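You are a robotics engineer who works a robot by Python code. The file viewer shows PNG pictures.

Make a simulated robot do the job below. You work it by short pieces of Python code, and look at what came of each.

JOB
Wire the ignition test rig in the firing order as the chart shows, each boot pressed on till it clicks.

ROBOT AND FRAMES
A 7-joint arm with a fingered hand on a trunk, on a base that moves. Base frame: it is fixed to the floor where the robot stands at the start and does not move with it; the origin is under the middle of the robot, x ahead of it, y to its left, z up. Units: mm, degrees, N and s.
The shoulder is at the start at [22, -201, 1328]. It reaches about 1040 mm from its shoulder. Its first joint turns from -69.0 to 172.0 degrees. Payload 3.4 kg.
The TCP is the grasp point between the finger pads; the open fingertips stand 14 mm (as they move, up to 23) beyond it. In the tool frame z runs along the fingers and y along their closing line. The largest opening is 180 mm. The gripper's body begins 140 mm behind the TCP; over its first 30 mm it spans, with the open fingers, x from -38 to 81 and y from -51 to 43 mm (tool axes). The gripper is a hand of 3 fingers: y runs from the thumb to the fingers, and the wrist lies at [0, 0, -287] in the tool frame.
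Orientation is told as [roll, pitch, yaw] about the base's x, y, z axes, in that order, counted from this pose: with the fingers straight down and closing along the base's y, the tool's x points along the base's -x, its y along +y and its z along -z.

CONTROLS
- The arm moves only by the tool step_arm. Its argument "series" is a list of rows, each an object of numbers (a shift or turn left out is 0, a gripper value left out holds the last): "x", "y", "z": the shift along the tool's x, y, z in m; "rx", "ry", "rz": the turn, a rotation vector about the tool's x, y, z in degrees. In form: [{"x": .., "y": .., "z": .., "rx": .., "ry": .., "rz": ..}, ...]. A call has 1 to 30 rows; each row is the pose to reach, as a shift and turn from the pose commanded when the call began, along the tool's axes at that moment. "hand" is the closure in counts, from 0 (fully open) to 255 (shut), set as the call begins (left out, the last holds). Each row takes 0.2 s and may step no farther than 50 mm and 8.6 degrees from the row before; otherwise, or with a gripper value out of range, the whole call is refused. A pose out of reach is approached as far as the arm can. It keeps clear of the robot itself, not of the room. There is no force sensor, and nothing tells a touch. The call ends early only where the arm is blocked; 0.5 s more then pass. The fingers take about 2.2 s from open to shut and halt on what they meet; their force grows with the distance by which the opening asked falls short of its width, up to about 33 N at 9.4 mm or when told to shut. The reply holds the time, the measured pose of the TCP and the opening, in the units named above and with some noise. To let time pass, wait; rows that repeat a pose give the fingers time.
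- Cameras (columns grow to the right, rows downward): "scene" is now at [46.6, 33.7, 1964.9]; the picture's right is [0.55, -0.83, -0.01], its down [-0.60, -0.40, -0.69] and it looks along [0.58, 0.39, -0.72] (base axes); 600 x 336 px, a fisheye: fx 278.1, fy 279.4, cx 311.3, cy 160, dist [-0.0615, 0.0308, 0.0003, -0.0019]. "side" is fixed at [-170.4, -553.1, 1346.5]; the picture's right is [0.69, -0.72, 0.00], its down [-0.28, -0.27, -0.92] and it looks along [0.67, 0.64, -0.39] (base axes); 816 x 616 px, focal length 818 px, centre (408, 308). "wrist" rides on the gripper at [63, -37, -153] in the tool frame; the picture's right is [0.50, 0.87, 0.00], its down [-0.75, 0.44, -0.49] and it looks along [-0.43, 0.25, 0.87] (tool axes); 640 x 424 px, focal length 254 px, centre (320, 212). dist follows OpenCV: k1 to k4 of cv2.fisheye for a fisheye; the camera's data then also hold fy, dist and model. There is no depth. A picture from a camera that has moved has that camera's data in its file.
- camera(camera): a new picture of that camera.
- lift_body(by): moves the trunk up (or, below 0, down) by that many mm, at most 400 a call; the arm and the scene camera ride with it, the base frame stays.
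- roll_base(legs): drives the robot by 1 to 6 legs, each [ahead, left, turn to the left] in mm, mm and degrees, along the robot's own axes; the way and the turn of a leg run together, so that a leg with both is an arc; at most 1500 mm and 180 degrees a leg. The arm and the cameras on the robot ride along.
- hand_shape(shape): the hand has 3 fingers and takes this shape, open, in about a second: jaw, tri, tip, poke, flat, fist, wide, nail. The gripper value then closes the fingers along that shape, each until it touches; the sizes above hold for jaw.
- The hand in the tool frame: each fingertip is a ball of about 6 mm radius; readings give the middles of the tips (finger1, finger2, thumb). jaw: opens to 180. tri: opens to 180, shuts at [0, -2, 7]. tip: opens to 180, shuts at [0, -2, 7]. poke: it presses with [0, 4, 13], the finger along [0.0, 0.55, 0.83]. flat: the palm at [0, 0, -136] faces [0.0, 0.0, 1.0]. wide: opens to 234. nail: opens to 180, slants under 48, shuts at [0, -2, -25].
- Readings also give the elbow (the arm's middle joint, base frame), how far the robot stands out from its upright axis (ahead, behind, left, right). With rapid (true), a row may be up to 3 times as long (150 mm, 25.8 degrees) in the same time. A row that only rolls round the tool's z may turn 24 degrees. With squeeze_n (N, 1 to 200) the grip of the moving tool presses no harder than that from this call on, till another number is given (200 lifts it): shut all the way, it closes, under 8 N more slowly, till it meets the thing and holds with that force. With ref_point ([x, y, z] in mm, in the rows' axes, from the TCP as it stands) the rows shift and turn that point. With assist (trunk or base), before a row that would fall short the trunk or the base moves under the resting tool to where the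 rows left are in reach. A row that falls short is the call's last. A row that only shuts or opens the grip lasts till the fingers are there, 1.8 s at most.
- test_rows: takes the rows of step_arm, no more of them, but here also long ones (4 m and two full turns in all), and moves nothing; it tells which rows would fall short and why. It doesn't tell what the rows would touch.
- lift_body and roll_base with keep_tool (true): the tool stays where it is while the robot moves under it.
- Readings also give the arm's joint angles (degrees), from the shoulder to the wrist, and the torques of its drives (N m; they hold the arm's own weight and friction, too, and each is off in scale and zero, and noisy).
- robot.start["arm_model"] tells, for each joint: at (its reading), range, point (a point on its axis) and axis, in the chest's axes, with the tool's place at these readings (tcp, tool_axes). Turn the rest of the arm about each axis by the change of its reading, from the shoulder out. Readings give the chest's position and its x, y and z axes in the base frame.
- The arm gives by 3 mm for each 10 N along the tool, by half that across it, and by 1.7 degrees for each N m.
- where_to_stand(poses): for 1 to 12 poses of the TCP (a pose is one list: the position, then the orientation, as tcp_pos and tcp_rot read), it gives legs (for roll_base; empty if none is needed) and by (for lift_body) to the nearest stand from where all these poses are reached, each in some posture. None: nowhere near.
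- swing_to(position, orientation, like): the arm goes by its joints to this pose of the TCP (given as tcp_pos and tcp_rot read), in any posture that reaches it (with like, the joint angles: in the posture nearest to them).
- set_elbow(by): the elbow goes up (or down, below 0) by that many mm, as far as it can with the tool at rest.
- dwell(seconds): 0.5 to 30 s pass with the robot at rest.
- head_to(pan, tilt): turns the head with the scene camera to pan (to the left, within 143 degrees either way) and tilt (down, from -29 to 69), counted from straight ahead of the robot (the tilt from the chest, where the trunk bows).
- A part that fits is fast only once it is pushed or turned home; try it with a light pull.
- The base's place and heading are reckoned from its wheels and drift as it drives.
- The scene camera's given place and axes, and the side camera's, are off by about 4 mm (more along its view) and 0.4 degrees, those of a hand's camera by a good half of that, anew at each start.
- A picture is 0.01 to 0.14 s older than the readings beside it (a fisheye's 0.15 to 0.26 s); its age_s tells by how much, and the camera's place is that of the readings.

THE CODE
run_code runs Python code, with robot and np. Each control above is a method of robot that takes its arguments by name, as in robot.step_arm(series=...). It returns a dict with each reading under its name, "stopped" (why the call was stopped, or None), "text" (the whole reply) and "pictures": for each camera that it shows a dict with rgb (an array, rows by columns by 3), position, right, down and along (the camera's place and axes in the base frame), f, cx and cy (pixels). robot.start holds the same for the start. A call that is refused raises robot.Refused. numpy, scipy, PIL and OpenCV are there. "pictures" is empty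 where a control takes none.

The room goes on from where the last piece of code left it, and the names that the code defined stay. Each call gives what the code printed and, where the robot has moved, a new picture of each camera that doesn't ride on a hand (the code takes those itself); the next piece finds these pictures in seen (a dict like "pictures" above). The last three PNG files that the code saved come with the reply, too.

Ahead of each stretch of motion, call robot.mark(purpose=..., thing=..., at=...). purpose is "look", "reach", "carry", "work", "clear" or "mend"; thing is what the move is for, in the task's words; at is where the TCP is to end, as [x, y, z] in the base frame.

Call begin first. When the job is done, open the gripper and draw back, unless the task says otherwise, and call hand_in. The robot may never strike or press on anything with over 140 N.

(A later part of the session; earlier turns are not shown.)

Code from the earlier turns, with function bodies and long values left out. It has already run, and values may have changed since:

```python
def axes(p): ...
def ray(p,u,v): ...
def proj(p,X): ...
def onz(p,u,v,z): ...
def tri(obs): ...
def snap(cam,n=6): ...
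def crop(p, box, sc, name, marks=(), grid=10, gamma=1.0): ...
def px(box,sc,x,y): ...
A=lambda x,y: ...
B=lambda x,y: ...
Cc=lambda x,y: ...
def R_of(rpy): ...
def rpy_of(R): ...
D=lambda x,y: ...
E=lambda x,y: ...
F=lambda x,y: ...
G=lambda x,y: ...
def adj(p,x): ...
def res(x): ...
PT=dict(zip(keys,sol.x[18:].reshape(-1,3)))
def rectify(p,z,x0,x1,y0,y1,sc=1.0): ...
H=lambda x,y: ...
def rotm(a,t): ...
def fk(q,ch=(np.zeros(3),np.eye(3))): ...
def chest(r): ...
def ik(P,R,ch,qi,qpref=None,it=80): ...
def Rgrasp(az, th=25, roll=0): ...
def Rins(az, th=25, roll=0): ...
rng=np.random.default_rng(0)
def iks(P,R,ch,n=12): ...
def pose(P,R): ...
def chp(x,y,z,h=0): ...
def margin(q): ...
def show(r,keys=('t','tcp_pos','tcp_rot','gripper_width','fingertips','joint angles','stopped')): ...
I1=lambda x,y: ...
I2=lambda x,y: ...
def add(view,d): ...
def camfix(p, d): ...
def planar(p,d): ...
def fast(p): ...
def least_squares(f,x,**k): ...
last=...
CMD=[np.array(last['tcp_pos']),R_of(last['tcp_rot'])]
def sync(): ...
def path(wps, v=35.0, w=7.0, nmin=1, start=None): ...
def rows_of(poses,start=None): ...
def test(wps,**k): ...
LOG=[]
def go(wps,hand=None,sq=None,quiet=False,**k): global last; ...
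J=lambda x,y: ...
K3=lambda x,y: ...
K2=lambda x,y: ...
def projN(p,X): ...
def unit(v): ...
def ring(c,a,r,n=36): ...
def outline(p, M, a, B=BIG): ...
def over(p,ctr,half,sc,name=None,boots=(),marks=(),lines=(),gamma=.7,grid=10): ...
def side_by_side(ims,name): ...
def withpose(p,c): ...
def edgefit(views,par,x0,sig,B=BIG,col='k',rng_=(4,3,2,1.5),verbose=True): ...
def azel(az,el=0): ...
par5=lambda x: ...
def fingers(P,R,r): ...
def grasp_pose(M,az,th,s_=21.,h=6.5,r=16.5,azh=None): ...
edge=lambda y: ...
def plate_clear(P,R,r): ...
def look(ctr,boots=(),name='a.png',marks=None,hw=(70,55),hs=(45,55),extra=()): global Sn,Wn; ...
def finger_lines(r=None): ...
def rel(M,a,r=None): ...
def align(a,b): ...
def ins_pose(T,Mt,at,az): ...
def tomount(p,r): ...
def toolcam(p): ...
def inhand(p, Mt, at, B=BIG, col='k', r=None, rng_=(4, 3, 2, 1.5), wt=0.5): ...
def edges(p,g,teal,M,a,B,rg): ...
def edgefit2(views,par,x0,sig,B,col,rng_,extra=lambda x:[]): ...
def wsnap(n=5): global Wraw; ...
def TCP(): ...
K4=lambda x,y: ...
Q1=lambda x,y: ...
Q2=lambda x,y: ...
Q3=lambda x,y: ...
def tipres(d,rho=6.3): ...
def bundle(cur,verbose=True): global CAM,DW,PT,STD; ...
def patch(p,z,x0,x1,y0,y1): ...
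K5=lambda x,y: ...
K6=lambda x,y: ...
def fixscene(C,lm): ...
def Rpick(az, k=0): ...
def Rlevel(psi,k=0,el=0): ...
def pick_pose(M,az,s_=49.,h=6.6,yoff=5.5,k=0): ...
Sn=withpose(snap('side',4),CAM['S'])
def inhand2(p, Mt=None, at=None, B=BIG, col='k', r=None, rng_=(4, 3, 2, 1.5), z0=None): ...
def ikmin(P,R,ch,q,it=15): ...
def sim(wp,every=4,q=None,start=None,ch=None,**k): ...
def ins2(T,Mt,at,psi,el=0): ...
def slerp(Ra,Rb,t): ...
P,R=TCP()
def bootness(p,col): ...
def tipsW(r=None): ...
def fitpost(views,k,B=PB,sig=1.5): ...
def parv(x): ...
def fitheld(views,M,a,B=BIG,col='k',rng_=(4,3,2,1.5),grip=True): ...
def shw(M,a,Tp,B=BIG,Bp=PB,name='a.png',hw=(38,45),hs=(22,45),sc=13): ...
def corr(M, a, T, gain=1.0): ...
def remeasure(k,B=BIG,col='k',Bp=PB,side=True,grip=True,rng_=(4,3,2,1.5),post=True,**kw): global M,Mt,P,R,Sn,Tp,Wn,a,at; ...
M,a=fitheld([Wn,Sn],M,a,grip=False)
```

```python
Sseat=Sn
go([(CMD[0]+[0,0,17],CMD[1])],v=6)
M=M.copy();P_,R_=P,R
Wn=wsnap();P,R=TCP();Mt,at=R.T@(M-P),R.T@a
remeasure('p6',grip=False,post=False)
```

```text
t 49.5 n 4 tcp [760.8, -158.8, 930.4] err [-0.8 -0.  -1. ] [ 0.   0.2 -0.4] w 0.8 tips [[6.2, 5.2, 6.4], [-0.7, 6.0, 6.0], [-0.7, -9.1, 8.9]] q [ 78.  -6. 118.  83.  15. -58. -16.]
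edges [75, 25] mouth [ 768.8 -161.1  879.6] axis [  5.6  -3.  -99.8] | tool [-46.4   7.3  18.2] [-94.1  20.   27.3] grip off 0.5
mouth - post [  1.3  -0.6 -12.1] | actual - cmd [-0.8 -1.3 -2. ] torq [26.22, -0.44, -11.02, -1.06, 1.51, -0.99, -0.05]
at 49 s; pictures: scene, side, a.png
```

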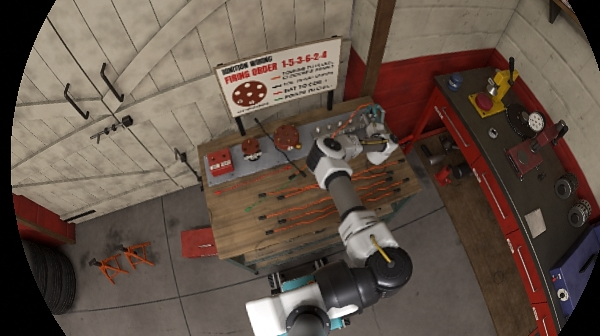

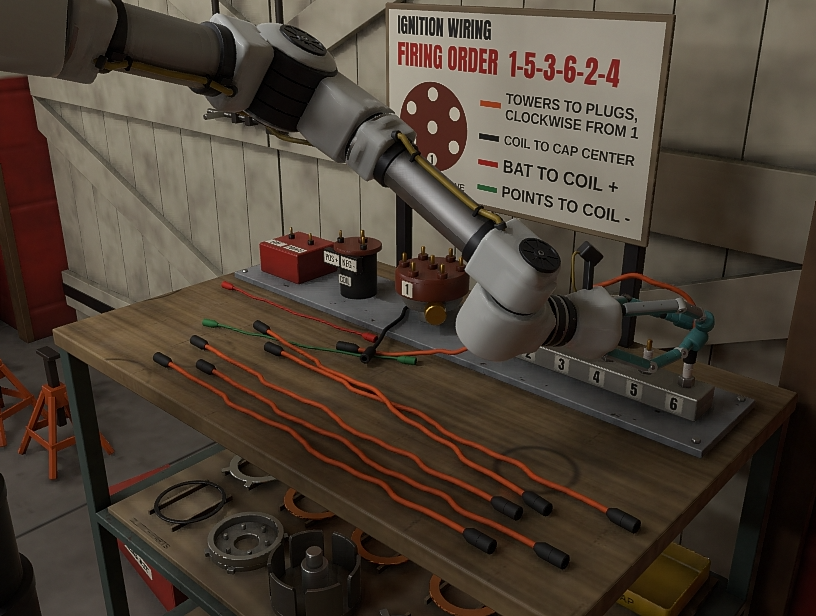

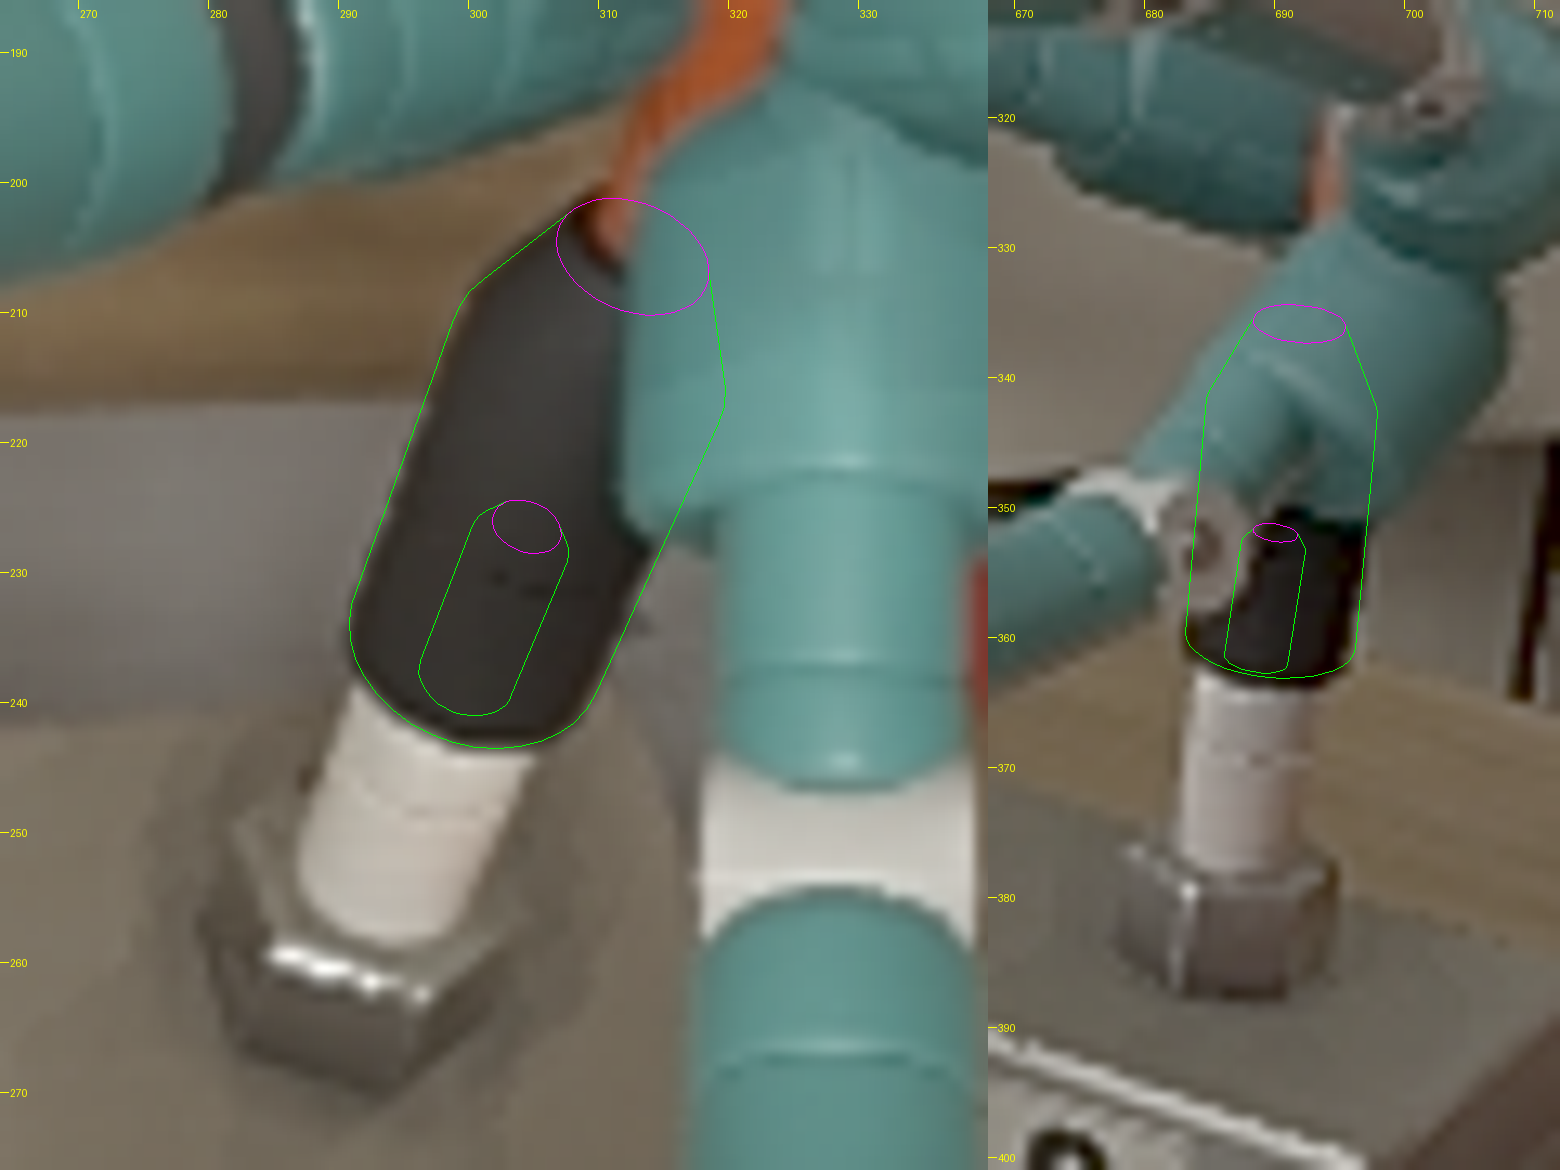

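```python
def prof(p,u0,u1,v0,v1): return p['rgb'][v0:v1,u0:u1].astype(float).mean((1,2))
print(prof(Sseat,686,692,360,368),prof(Sn,686,692,360,368))
go([(CMD[0]+[0,0,-23],CMD[1])],v=6,hand=255,sq=16)
remeasure('p6',grip=False,post=False)
print(prof(Sn,686,692,360,368))
```

```text
[13.3  5.2  2.7 13.9 85.3 73.7 72.4 71.1] [ 7.9  7.8  3.9 14.7 88.8 75.3 72.  70.9]
t 50.8 n 5 tcp [762.2, -158.0, 922.1] err [ 0.6  0.8 13.7] [-0.3 -1.  -0.4] w 1.3 tips [[6.7, 4.4, 6.7], [0.2, 4.1, 5.4], [-0.7, -9.1, 8.9]] q [ 76.  -5. 118.  80.  17. -58. -18.]
edges [74, 21] mouth [ 769.6 -160.4  879.2] axis [  6.5  -3.3 -99.7] | tool [-40.9   7.1  15.5] [-94.4  20.3  26.2] grip off 2.1
mouth - post [  2.1   0.1 -12.6] | actual - cmd [ 0.7 -0.2 14.4] torq [10.58, -1.59, -2.02, -0.4, -3.03, 2.62, -0.12]
[ 8.4  4.9  2.4 20.3 86.2 75.2 73.5 71.7]
at 51 s; pictures: scene, side, a.png
```

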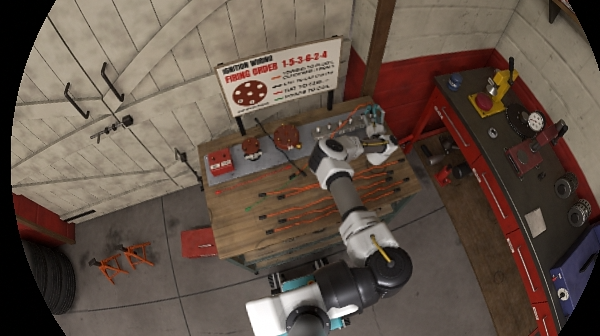

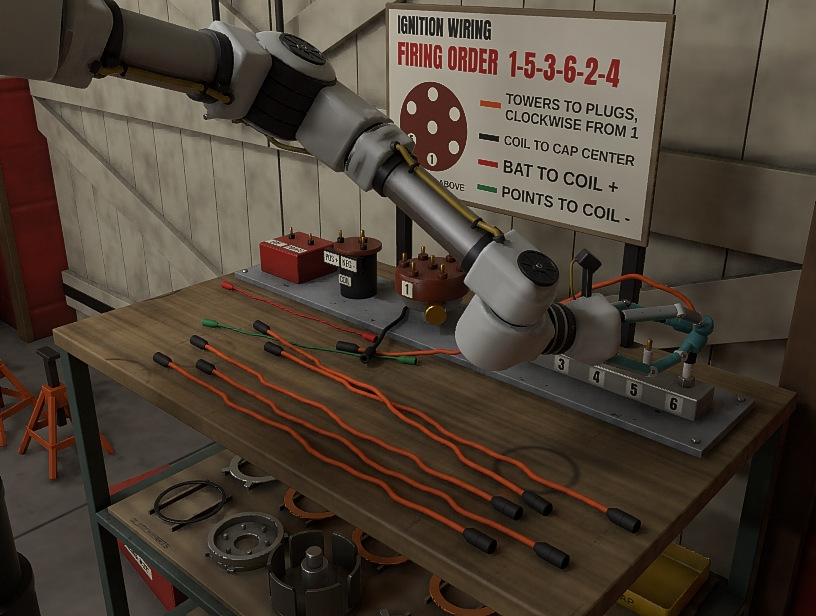

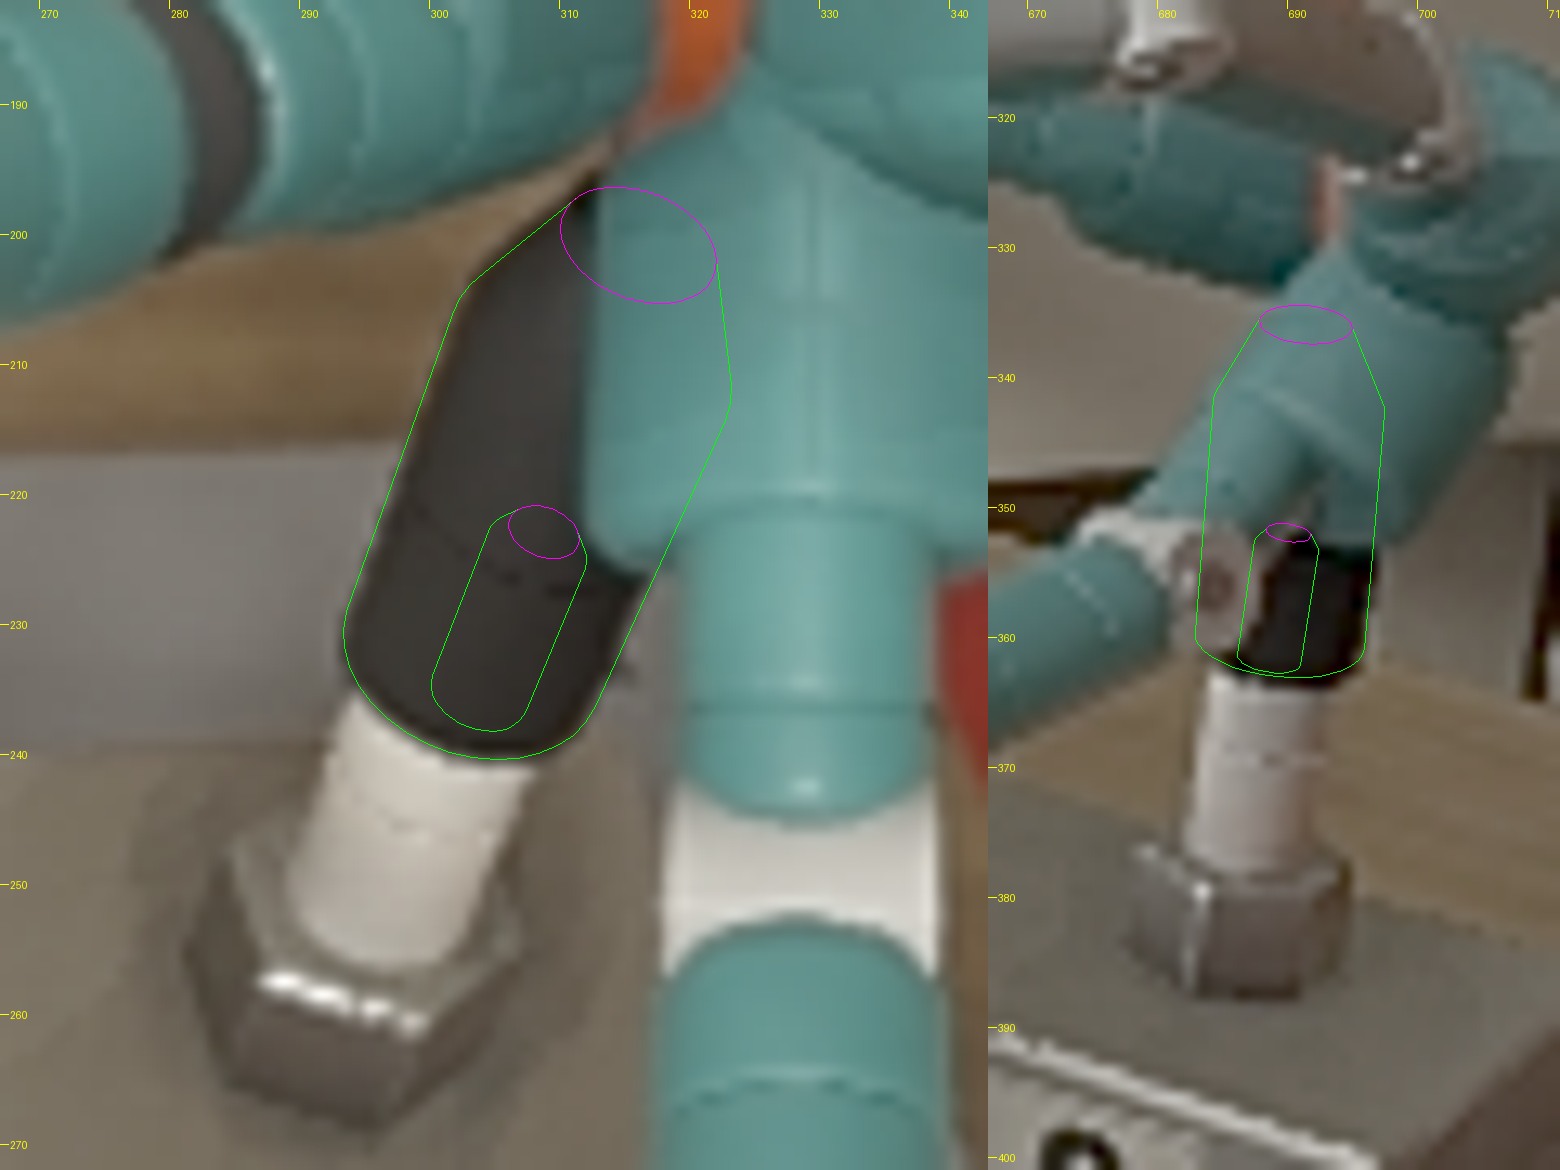

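```python
Cn=snap('scene')
crop(Sn,(300,290,480,390),8,'a.png',gamma=.65)
side_by_side([rectify(Sn,807,430,720,100,480,2.2)],'b.png')
crop(Cn,(225,105,405,240),7,'c.png',gamma=.7)
```

```text
at 51 s; pictures: a.png, b.png, c.png
```

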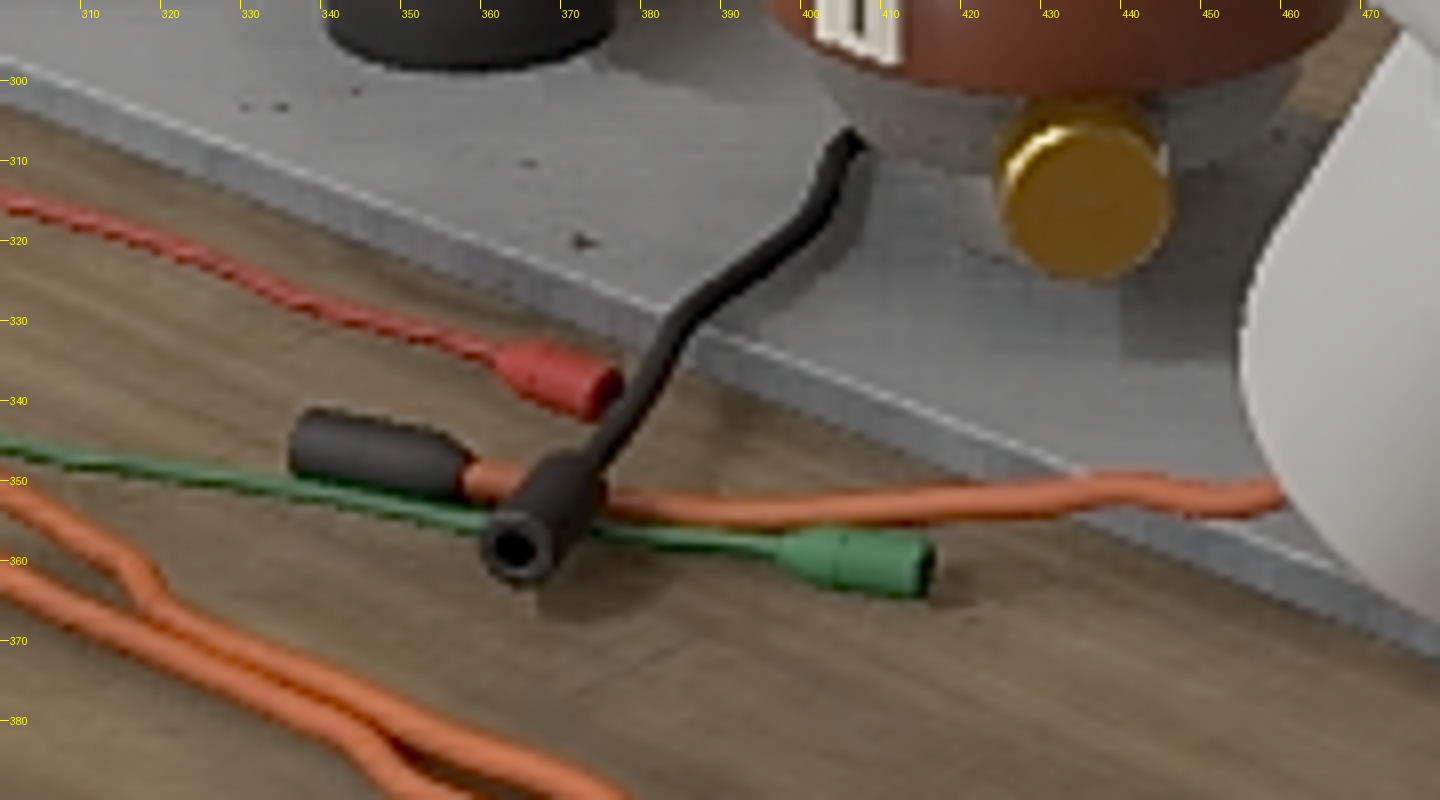

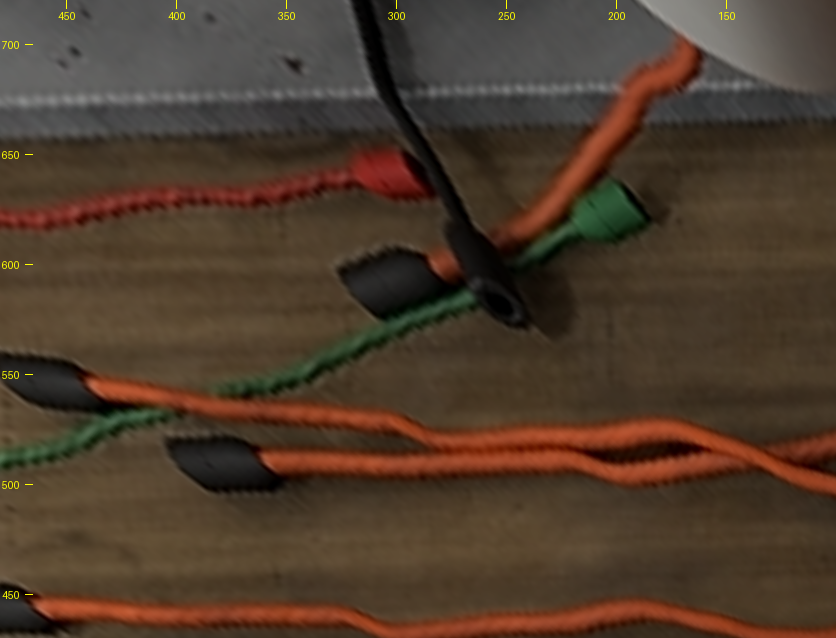

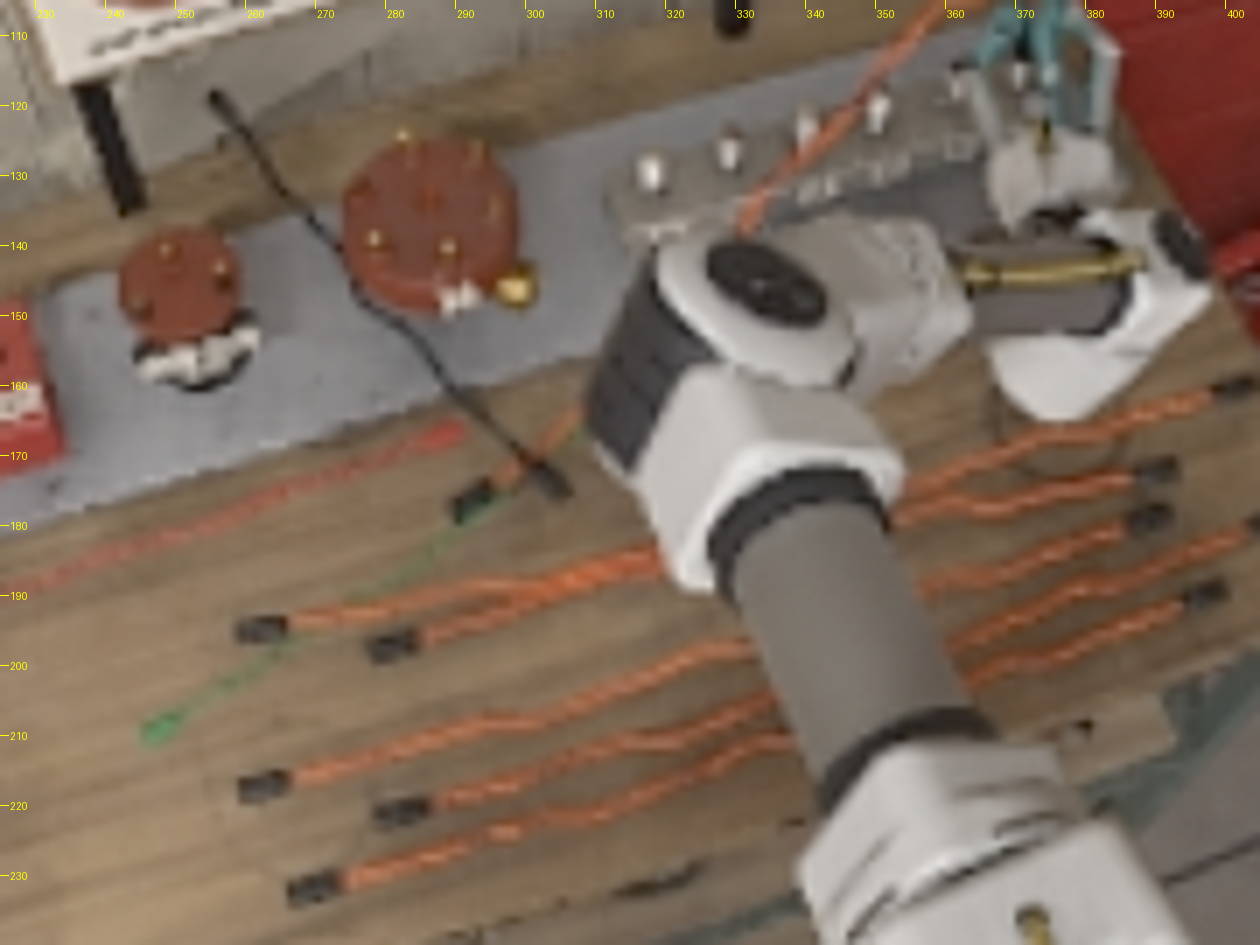

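```python
K7=lambda x,y:px((300,290),8,x,y);K8=lambda x,y:px((225,105),7,x,y)
lm={'rL':K8(-60,600),'gL':K8(161,727),'aL':K8(262,629),'dL':K8(263,785),'cL':K8(393,646),'ht':K8(166,249),'t5':K8(375,238),'t1':K8(448,247),'fL':K8(313,886),'eL':K8(399,811),'rR':K8(442,434),'fR':K8(1204,594),'aR':K8(1156,469)};lm.pop('rL')
DC,e=fixscene(Cn,lm);print(DC,e);Cn_=camfix(Cn,DC)
print('kL mouth',tri([(Sn,*K7(515,548)),(Cn_,*K8(567,494))]),'kL neck',tri([(Sn,*K7(592,468)),(Cn_,*K8(530,462))]),'bL',tri([(Sn,*K7(380,455)),(Cn_,*K8(473,501))]))
for uv in [K7(515,548),K7(592,468),K7(640,395),K7(685,320)]: print(onz(Sn,*uv,815.5))
Gk=np.array([628,275,815.5]);Rk=Rpick(206);Pk=Gk-Rk@[0,-5.5,7.1]
P1=CMD[0]+[0,0,13];R1=CMD[1];back=P1-45*R1[:,2]
wp=[(back,R1),(np.array([660,-60,985.]),slerp(R1,Rk,.25)),(np.array([615,150,960.]),slerp(R1,Rk,.75)),(Pk+[-3,-5,75],Rk),(Pk+[0,0,35],Rk)]
q=sim(wp,start=(P1,R1),v=40,w=7.5)
Pe,Re=np.array([440,595,830.]),Rpick(140)
q=sim([(Pk,Rk),(Pk+[-60,0,40],Rpick(195)),(np.array([500,400,865.]),Rpick(160)),(Pe,Re)],q=q,start=wp[-1])
Pb,Rb=np.array([603,270,813.]),Rpick(112)
q=sim([(Pe+[20,-40,50],Re),(Pb+[0,0,60],Rb),(Pb,Rb)],q=q,start=(Pe,Re))
for psi in (-25,0):
    Ri=Rlevel(psi,0,10);q2=sim([(Pb+[0,0,50],Rb),(np.array([690,280,985.]),slerp(Rb,Ri,.6)),(PT['t6']+[0,0,60],Ri)],q=q,start=(Pb,Rb))
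```

```text
[  1.5  -0.5 -10.   -0.1  -0.5  -0.4] 0.7786907745763325
kL mouth (array([570.8, 240.8, 815.7]), [array([ 0.2, -0.1]), array([-0. ,  0.1])]) kL neck (array([602.3, 255.5, 815. ]), [array([-1.1,  0.6]), array([ 0.1, -0.4])]) bL (array([589. , 298.9, 808.6]), [array([-0.4,  0.2]), array([ 0. , -0.2])])
[570.6 241.  815.5]
[604.2 255.1 815.5]
[633.5 271.8 815.5]
[664.5 290.4 815.5]
    [ 743. -153.  925.] [ 77.  -5. 119.  84.  15. -60. -16.] wrist [484. -43. 984.] elbow [ 424.  223. 1225.]
    [662. -66. 984.] [ 89. -18. 112. 109. -15. -70. -10.] wrist [ 418.   -5. 1123.] elbow [ 427.  306. 1306.]
    [625.  57. 976.] [108. -23. 125. 109. -53. -55. -13.] wrist [ 448.   64. 1203.] elbow [ 404.  344. 1423.]
    [617. 188. 949.] [ 118.  -23.  147.   93. -107.  -39.   22.] wrist [ 548.  140. 1239.] elbow [ 383.  352. 1474.]
    [630. 270. 858.] [ 103.  -23.  147.   73. -125.  -46.   43.] wrist [ 629.  181. 1160.] elbow [ 409.  351. 1384.]
 end [ 103.  -23.  147.   73. -125.  -46.   43.] n 17 max step 16 err 110.0 wrist [ 629.  181. 1160.] elbow [ 409.  351. 1384.]
    [630. 270. 841.] [ 101.  -23.  147.   71. -126.  -45.   44.] wrist [ 630.  186. 1142.] elbow [ 411.  351. 1371.]
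    [552. 280. 864.] [ 111.  -23.  147.   93. -113.  -40.   49.] wrist [ 536.  135. 1183.] elbow [ 398.  352. 1432.]
    [504. 391. 865.] [ 120.  -23.  147.  111. -101.  -34.   74.] wrist [ 449.  120. 1225.] elbow [ 377.  352. 1487.]
    [460. 516. 849.] [155. -23. 147. 144. -39.  -5.  41.] wrist [ 305.  175. 1338.] elbow [ 233.  352. 1642.]
 end [170. -23. 147. 144. -23.  -5.  25.] n 16 max step 44 err 790.1 wrist [ 311.  180. 1410.] elbow [ 142.  351. 1679.]
    [444. 587. 845.] [170. -23. 147. 144. -17.  -2.  19.] wrist [ 317.  181. 1413.] elbow [ 142.  351. 1679.]
    [499. 478. 880.] [164. -18. 147. 144.   6.   1.  -9.] wrist [ 346.  165. 1393.] elbow [ 181.  318. 1678.]
    [561. 355. 878.] [127. -23. 147. 122.  82.  29. -87.] wrist [ 520.  141. 1267.] elbow [ 357.  352. 1522.]
    [603. 270. 830.] [107. -23. 147.  98.  76.  37. -76.] wrist [ 606.  199. 1135.] elbow [ 405.  352. 1404.]
 end [104. -23. 147.  96.  78.  36. -76.] n 14 max step 45 err 775.0 wrist [ 607.  203. 1116.] elbow [ 408.  351. 1389.]
    [603. 270. 830.] [106. -23. 147.  98.  76.  37. -76.] wrist [ 607.  200. 1135.] elbow [ 406.  352. 1403.]
    [628. 274. 942.] [126. -23. 147. 117.  84.  22. -88.] wrist [ 544.  146. 1274.] elbow [ 360.  352. 1518.]
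    [674. 280. 982.] [ 105.  -23.  147.  136.  164.   17. -121.] wrist [ 345.   73. 1171.] elbow [ 407.  352. 1397.]
    [740. 279. 985.] [104. -23. 147. 131. 164.  29. 172.] wrist [ 371.   74. 1157.] elbow [ 408.  351. 1390.]
 end [ 95. -23. 147. 130. 164.  36. 172.] n 16 max step 261 err 748.1 wrist [ 345.   74. 1104.] elbow [ 413.  351. 1330.]
    [603. 270. 830.] [106. -23. 147.  98.  76.  37. -76.] wrist [ 607.  200. 1135.] elbow [ 406.  352. 1403.]
    [625. 274. 938.] [ 125.  -23.  147.  119.   97.   26. -102.] wrist [ 532.  131. 1266.] elbow [ 365.  352. 1510.]
    [664. 279. 977.] [ 118.  -23.  147.  139.  164.   29. -150.] wrist [ 352.   73. 1241.] elbow [ 383.  352. 1474.]
    [711. 280. 985.] [ 103.  -23.  147.  144.  164.   43. -155.] wrist [ 291.   75. 1178.] elbow [ 409.  351. 1383.]
    [792. 277. 982.] [  90.  -23.  147.  126.  164.   56. -172.] wrist [ 345.   76. 1071.] elbow [ 412.  351. 1300.]
 end [  88.  -23.  146.  127.  164.   57. -172.] n 18 max step 27 err 568.9 wrist [ 331.   71. 1065.] elbow [ 411.  351. 1286.]
at 51 s; pictures: none, as the robot has not moved
```

```python
def RZ(d): return rotm([0,0,1],np.radians(d))
def run(q,start,wp,ch=None,**k):
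    ch=ch or chest(last);mg=999;mx=0;me=0;q6=99
    for P,R in path(wp,start=start,**k):
        q2,e,pts=ikmin(P,R,ch,q,6);mx=max(mx,np.abs(q2-q).max());me=max(me,e);q=q2;mg=min(mg,margin(q));q6=min(q6,abs(q[5]))
    return q,mg,mx,me,q6,pts
def postures(P,R,ch=None,n=14):
    ch=ch or chest(last);out=[]
    for i in range(n):
        qi=np.array([rng.uniform(10,90),rng.uniform(0,60),rng.uniform(-110,20),80,rng.uniform(-120,120),rng.choice([-70,70]),rng.uniform(-150,150)])
        q,e,pts=ikmin(np.array(P,float),R,ch,qi,40)
        if e<.5 and not any(np.abs(q-o).max()<15 for o in out): out.append(q)
    return out
Pb=np.array([603,270,813.])
for psi in (-25,0):
  for roll in (0,60):
    Rb=Rpick(112)@RZ(roll);Ri=Rlevel(psi,0,10)@RZ(roll);res_=[]
    for q in postures(Pb,Rb):
        o=run(q,(Pb,Rb),[(Pb+[0,0,50],Rb),(np.array([690,280,985.]),slerp(Rb,Ri,.6)),(PT['t6']+[0,0,50],Ri)]);res_.append((o[1],q,o))
    for mg,q,o in sorted(res_,key=lambda a:-a[0])[:3]: print(psi,roll,'margin',round(mg),q.round(),'->',o[0].round(),'step',round(o[2]),'err',round(o[3],1),'q6min',round(o[4]),'elbow',o[5][3].round())
for roll in (0,60,120,180,-60,-120):
    Rk=Rpick(206)@RZ(roll);res_=[]
    for q in postures(Pk,Rk):
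        o=run(q,(Pk,Rk),[(Pk+[-60,0,40],Rpick(195)@RZ(roll)),(np.array([500,400,865.]),Rpick(160)@RZ(roll)),(Pe,Re@RZ(roll))]);res_.append((o[1],q,o))
    for mg,q,o in sorted(res_,key=lambda a:-a[0])[:2]: print('black',roll,'margin',round(mg),q.round(),'->',o[0].round(),'err',round(o[3],1))
```

```text
-25 0 margin 9 [  48.   32.  -65.   93.   56.  -91. -148.] -> [  66.   21. -111.   79.   -9.  -87. -147.] step 7 err 0.0 q6min 87 elbow [ 385.  107. 1167.]
-25 0 margin 0 [ 28. -19.  23.  89. 153. 108. -44.] -> [ 22.  -1. -21.  90. 126.  56. -33.] step 7 err 10.2 q6min 56 elbow [220. 231. 982.]
-25 0 margin 0 [  27.   -5.  -12.   84.    2. -111.  172.] -> [ 27.   6. -42.  71. -58. -62. 172.] step 9 err 34.6 q6min 62 elbow [249. 199. 998.]
-25 60 margin 17 [ 66.  36. -90.  94.  69. -77. -81.] -> [  78.   17. -130.   81.    4.  -88.  -75.] step 7 err 0.0 q6min 78 elbow [ 414.  128. 1227.]
-25 60 margin 2 [  38.   24.  -48.   92.   43. -101.  -97.] -> [ 58.  21. -98.  77. -18. -85. -95.] step 7 err 0.0 q6min 85 elbow [ 362.  104. 1127.]
-25 60 margin 0 [ 28. -14.  18.  88. 159. 110.  21.] -> [ 23.   2. -24.  90. 128.  58.  29.] step 7 err 21.0 q6min 58 elbow [228. 216. 986.]
0 0 margin 17 [  72.   36.  -99.   95.   73.  -72. -139.] -> [  78.   33. -130.   87.  -25.  -65. -133.] step 8 err 0.0 q6min 65 elbow [ 377.   27. 1238.]
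0 0 margin 16 [  53.   34.  -73.   94.   60.  -87. -146.] -> [  62.   37. -106.   86.  -32.  -59. -147.] step 8 err 0.0 q6min 59 elbow [ 335.    6. 1170.]
0 0 margin 0 [  30.   10.  -29.   88.   23. -109. -172.] -> [  46.   36.  -81.   85.  -39.  -52. -161.] step 8 err 20.9 q6min 52 elbow [ 291.   12. 1103.]
0 60 margin 13 [ 47.  31. -63.  93.  54. -93. -89.] -> [ 56.  38. -97.  86. -34. -56. -92.] step 8 err 0.0 q6min 56 elbow [ 320.    5. 1146.]
0 60 margin 8 [  78.   35. -108.   95.   77.  -66.  -77.] -> [  83.   30. -139.   88.  -21.  -67.  -67.] step 8 err 0.0 q6min 67 elbow [ 392.   43. 1265.]
0 60 margin 0 [  60.   34.  -75.   73. -113.   81.   76.] -> [ 100.    7. -147.   93. -164.   72.  122.] step 18 err 90.1 q6min 72 elbow [ 436.  186. 1365.]
black 0 margin 6 [  92.   24. -134.   67.  -67.   52.  -82.] -> [  98.  -14. -137.   77.  -65.   45.   27.] err 0.0
black 0 margin 0 [ 44.  24. -53.  86.  48. -98. 109.] -> [  14.  -23.  -42.   86.   -9. -113.  172.] err 38.9
black 60 margin 24 [  66.   32.  -80.   66. -108.   78.  -21.] -> [  58.    1.  -80.   78. -123.   91.   84.] err 0.0
black 60 margin 0 [ 35. -23.  31.  85. 144. 104. -82.] -> [ 15. -23. -25.  91. 163. 114.  34.] err 54.2
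black 120 margin 24 [  70.   32.  -88.   66. -103.   75.   40.] -> [  64.    1.  -88.   77. -116.   86.  147.] err 0.0
black 120 margin 18 [  85.   29. -117.   66.  -82.   60.   41.] -> [  85.   -5. -117.   76.  -89.   63.  152.] err 0.0
black 180 margin 20 [  86.   30. -118.   90.   86.  -60.  -54.] -> [  79.   -0. -112.   99.   75.  -71.   54.] err 0.0
black 180 margin 8 [ 55.  31. -70.  88.  60. -88. -63.] -> [  42.   -2.  -75.   95.   41. -105.   34.] err 0.0
black -60 margin 24 [  67.   32.  -83.   66. -106.   77. -140.] -> [  60.    1.  -83.   77. -120.   89.  -35.] err 0.0
black -60 margin 18 [  85.   29. -118.   66.  -81.   60. -139.] -> [  85.   -5. -117.   76.  -89.   63.  -28.] err 0.0
black -120 margin 11 [  94.   25. -131.   90.   95.  -50.    5.] -> [  91.   -6. -123.   99.   84.  -57.  117.] err 0.0
black -120 margin 0 [ 48.  27. -59.  87.  53. -94.  -8.] -> [  33.   -6.  -66.   93.   29. -111.   84.] err 0.0
at 51 s; pictures: none, as the robot has not moved
```

```python
robot.mark(purpose='clear',thing='orange lead on plug 6',at=[600,-70,990])
go([(P1,R1)],v=8)
Rk=Rpick(208)@RZ(120)
go([(P1,R1)],hand=208,sq=8)
wp=[(back,R1),(np.array([590,-60,1000.]),slerp(R1,Rk,.25))]
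go(wp,v=40,w=7.5)
Sn=withpose(snap('side',5),CAM['S']);S5=Sn;C5=snap('scene')
Gk=np.array([633,271.5,815.]);Pk=Gk-Rpick(208)@[0,-4,7.1]
Ph=Pk+[-45,-10,130]
qg,e,pts=ikmin(Ph,Rk,chest(last),[66,32,-85,90,70,-77,-118],40);print(qg,e)
qn=np.array(last['joint angles'])
for t in np.linspace(0,1,9):
    p,R,pts,_=fk(qn+(qg-qn)*t,chest(last));print(p,R[:,2]*100,'elbow',pts[3],'wrist',pts[5])
```

```text
t 51.5 n 2 tcp [761.7, -158.1, 927.9] err [0.1 0.7 6.5] [-0.  -0.4 -0. ] w 1.3 tips [[6.7, 4.4, 6.7], [0.2, 4.1, 5.4], [-0.7, -9.1, 8.9]] q [ 77.  -5. 118.  82.  16. -58. -17.]
t 53.0 n 1 tcp [760.3, -159.8, 922.1] err [-1.3 -1.   0.7] [-0.1  0.1 -0.4] w 36.5 tips [[19.6, 11.6, 6.7], [-26.3, 13.8, 8.2], [0.5, -23.0, 6.9]] q [ 77.  -5. 118.  82.  16. -58. -17.]
t 55.0 n 7 tcp [588.5, -59.6, 999.3] err [-1.5  0.4 -0.7] [ 0.1 -0.2 -0.2] w 34.2 tips [[19.6, 11.6, 6.7], [-20.0, 11.7, 7.4], [0.5, -23.0, 6.9]] q [108. -18. 132. 126.  -8. -58.  -9.]
[  73.2   42.3  -81.8  107.9   76.9  -90.3 -113.1] 1.948877220727312e-13
[ 587.5  -54.5 1003.5] [ 73.5 -45.8 -50. ] elbow [ 418.2  307.7 1422.9] wrist [ 376.4   76.9 1147.3]
[ 545.9 -278.  1231.8] [ 65.8 -75.2  -3.8] elbow [ 431.6  251.2 1410.3] wrist [ 356.8  -62.1 1242.8]
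[ 463.6 -346.7 1511.2] [ 53.  -71.5  45.6] elbow [ 436.2  200.3 1396.5] wrist [ 311.2 -141.3 1380.3]
[ 423.  -241.8 1756.7] [ 50.4 -36.5  78.3] elbow [ 434.8  156.3 1380.6] wrist [ 278.2 -136.7 1532. ]
[ 470.7  -19.8 1875.9] [62.3 11.6 77.4] elbow [ 429.4  118.4 1360.9] wrist [ 291.9  -53.  1653.7]
[ 587.6  215.9 1811.4] [78.1 48.6 39.2] elbow [ 420.4   84.1 1336.3] wrist [ 363.2   76.4 1698.7]
[ 697.7  364.6 1574.1] [ 79.2  57.1 -21.7] elbow [ 406.1   50.5 1307. ] wrist [ 470.3  200.6 1636.3]
[ 714.   374.  1247.1] [ 52.1  36.  -77.4] elbow [ 383.8   15.3 1274.9] wrist [ 564.3  270.5 1469.3]
[589.9 258.  952.1] [   0.   -0. -100.] elbow [ 350.9  -22.5 1244.6] wrist [ 589.8  258.  1239.3]
at 55 s; pictures: scene, side
```

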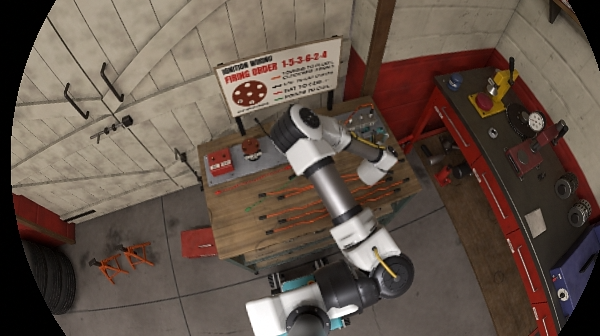

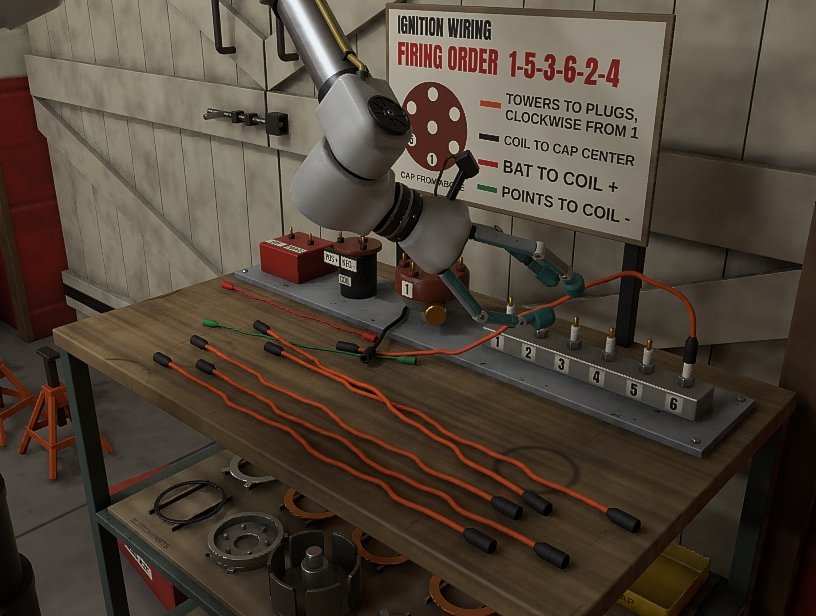

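```python
def swing(P,R,like):
    global last
    qg,e,pts=ikmin(np.array(P,float),R,chest(last),like,40);print('aim',qg.round(),round(e,1))
    try: last=robot.swing_to(position=[float(a) for a in P],orientation=rpy_of(R).tolist(),like=qg.tolist())
    except robot.Refused as ex: print('refused',ex);return False
    LOG.append(last);show(last,('t','tcp_pos','joint angles','stopped'))
    if last['stopped']: sync();return False
    CMD[0],CMD[1]=np.array(P,float),R;return True
robot.mark(purpose='mend',thing='black coil lead, dropped across the rig',at=Pk.tolist())
ok=swing([570,255,985],Rk,[66,32,-85,90,70,-77,-118])
if ok:
    go([(Pk+[-10,-3,75],Rk),(Pk+[0,0,32],Rk)],hand=227,v=30)
    Wn=wsnap();Sn=withpose(snap('side',4),CAM['S'])
    crop(Wn,(140,0,500,320),4,'a.png',gamma=.75,grid=20,marks=[proj(Wn,t-[0,0,32]) for t in tipsW()]+[proj(Wn,Gk)])
```

```text
aim [  75.   45.  -80.  113.   80.  -93. -110.] 0.0
t: 62.1 | tcp_pos: [569.2, 254.8, 986.3] | joint angles: [74.3, 43.9, -78.3, 113.5, 79.3, -95.1, -109.7] | stopped: None
t 63.9 n 6 tcp [635.1, 266.6, 854.1] err [ 0.2 -1.4 -0. ] [0.  0.  0.1] w 20.3 tips [[13.4, 8.3, 7.1], [-14.0, 8.0, 6.2], [-0.4, -16.1, 6.7]] q [  67.   34.  -84.   92.   70.  -83. -120.]
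at 64 s; pictures: scene, side, a.png
```

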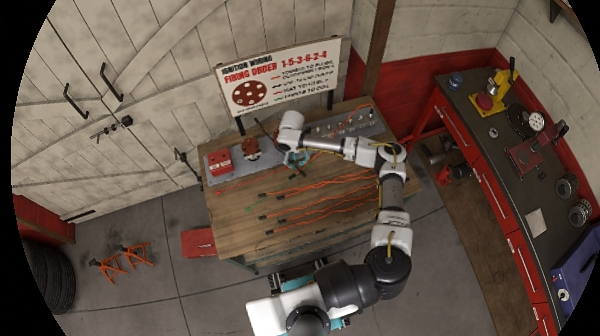

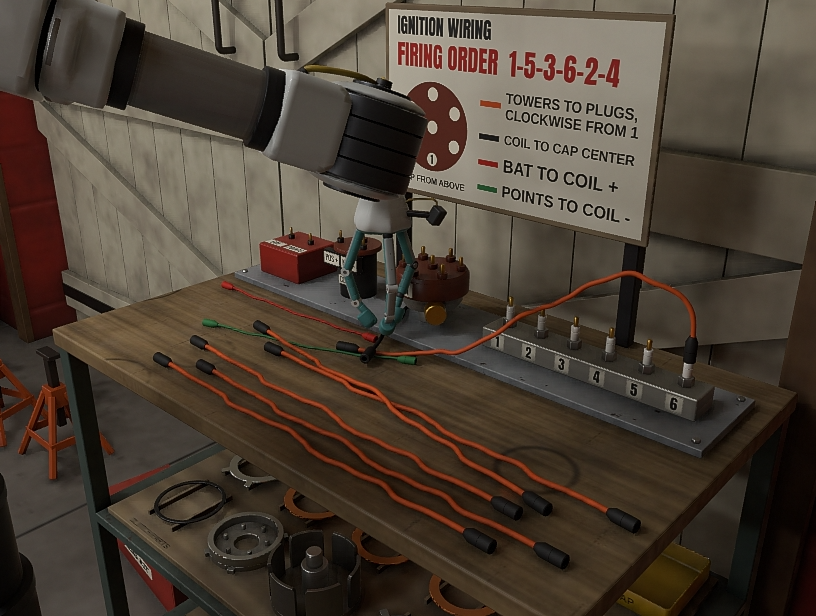

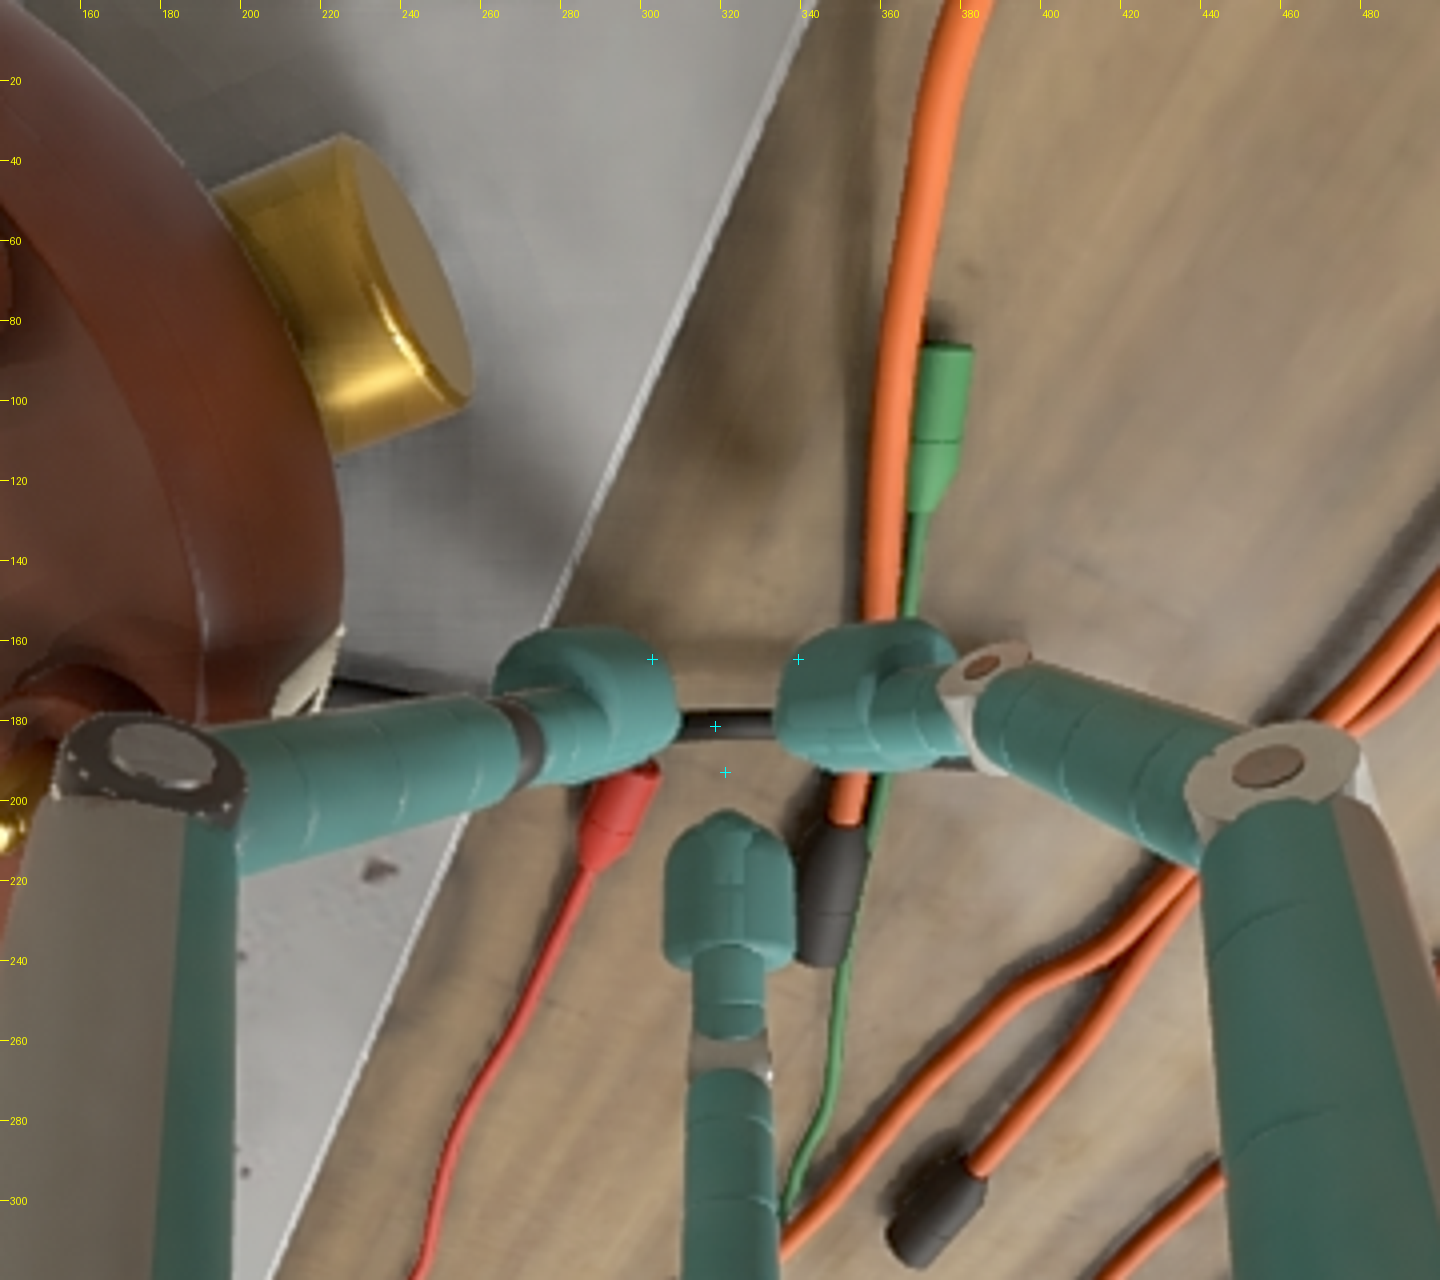

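```python
Q=rotm(np.cross([0,0,1],azel(208)),np.radians(7))
Gk=np.array([632.3,271.2,814.8]);Rk2=Q@Rk;Pk2=Gk+Q@(Pk-np.array([633,271.5,815.]))
def cap_clear(P,R,r):
    f=np.vstack(fingers(P,R,r));d=np.maximum(np.linalg.norm(f[:,:2]-PT['tc'][:2],axis=1)-58,0);dz=np.maximum(f[:,2]-902,0);return (np.hypot(d,dz)-f[:,3]).min().round(1)
print(cap_clear(Pk,Rk,16),cap_clear(Pk2,Rk2,16))
go([(Pk2+[0,0,14],Rk2),(Pk2,Rk2)],v=12)
go([(Pk2,Rk2)],hand=255,sq=8)
go([(Pk2+[-14,-5,22],Rk2)],v=12)
look(tipsW().mean(0),hw=(75,60),hs=(45,60))
```

```text
-4.5 6.2
t 65.2 n 4 tcp [633.1, 266.8, 821.2] err [-0.3 -0.5 -0.6] [-0.1  0.2  0.1] w 20.3 tips [[13.4, 8.3, 7.1], [-14.0, 8.0, 6.2], [-0.4, -16.1, 6.7]] q [  62.   38.  -85.   96.   62.  -75. -117.]
t 66.5 n 1 tcp [633.1, 266.8, 821.2] err [-0.3 -0.5 -0.6] [-0.1  0.2  0.1] w 0.4 tips [[8.0, 3.5, 9.2], [-10.1, 6.5, 8.3], [-0.5, -11.6, 8.5]] q [  62.   38.  -85.   96.   62.  -75. -117.]
t 67.9 n 4 tcp [618.9, 263.6, 845.0] err [-0.5  1.3  1.2] [-0.1  0.1  0.1] w 1.4 tips [[7.1, 0.3, 7.9], [-8.9, 6.9, 8.6], [-0.1, -6.7, 7.1]] q [  63.   40.  -84.  101.   63.  -77. -115.]
at 68 s; pictures: scene, side, a.png
```

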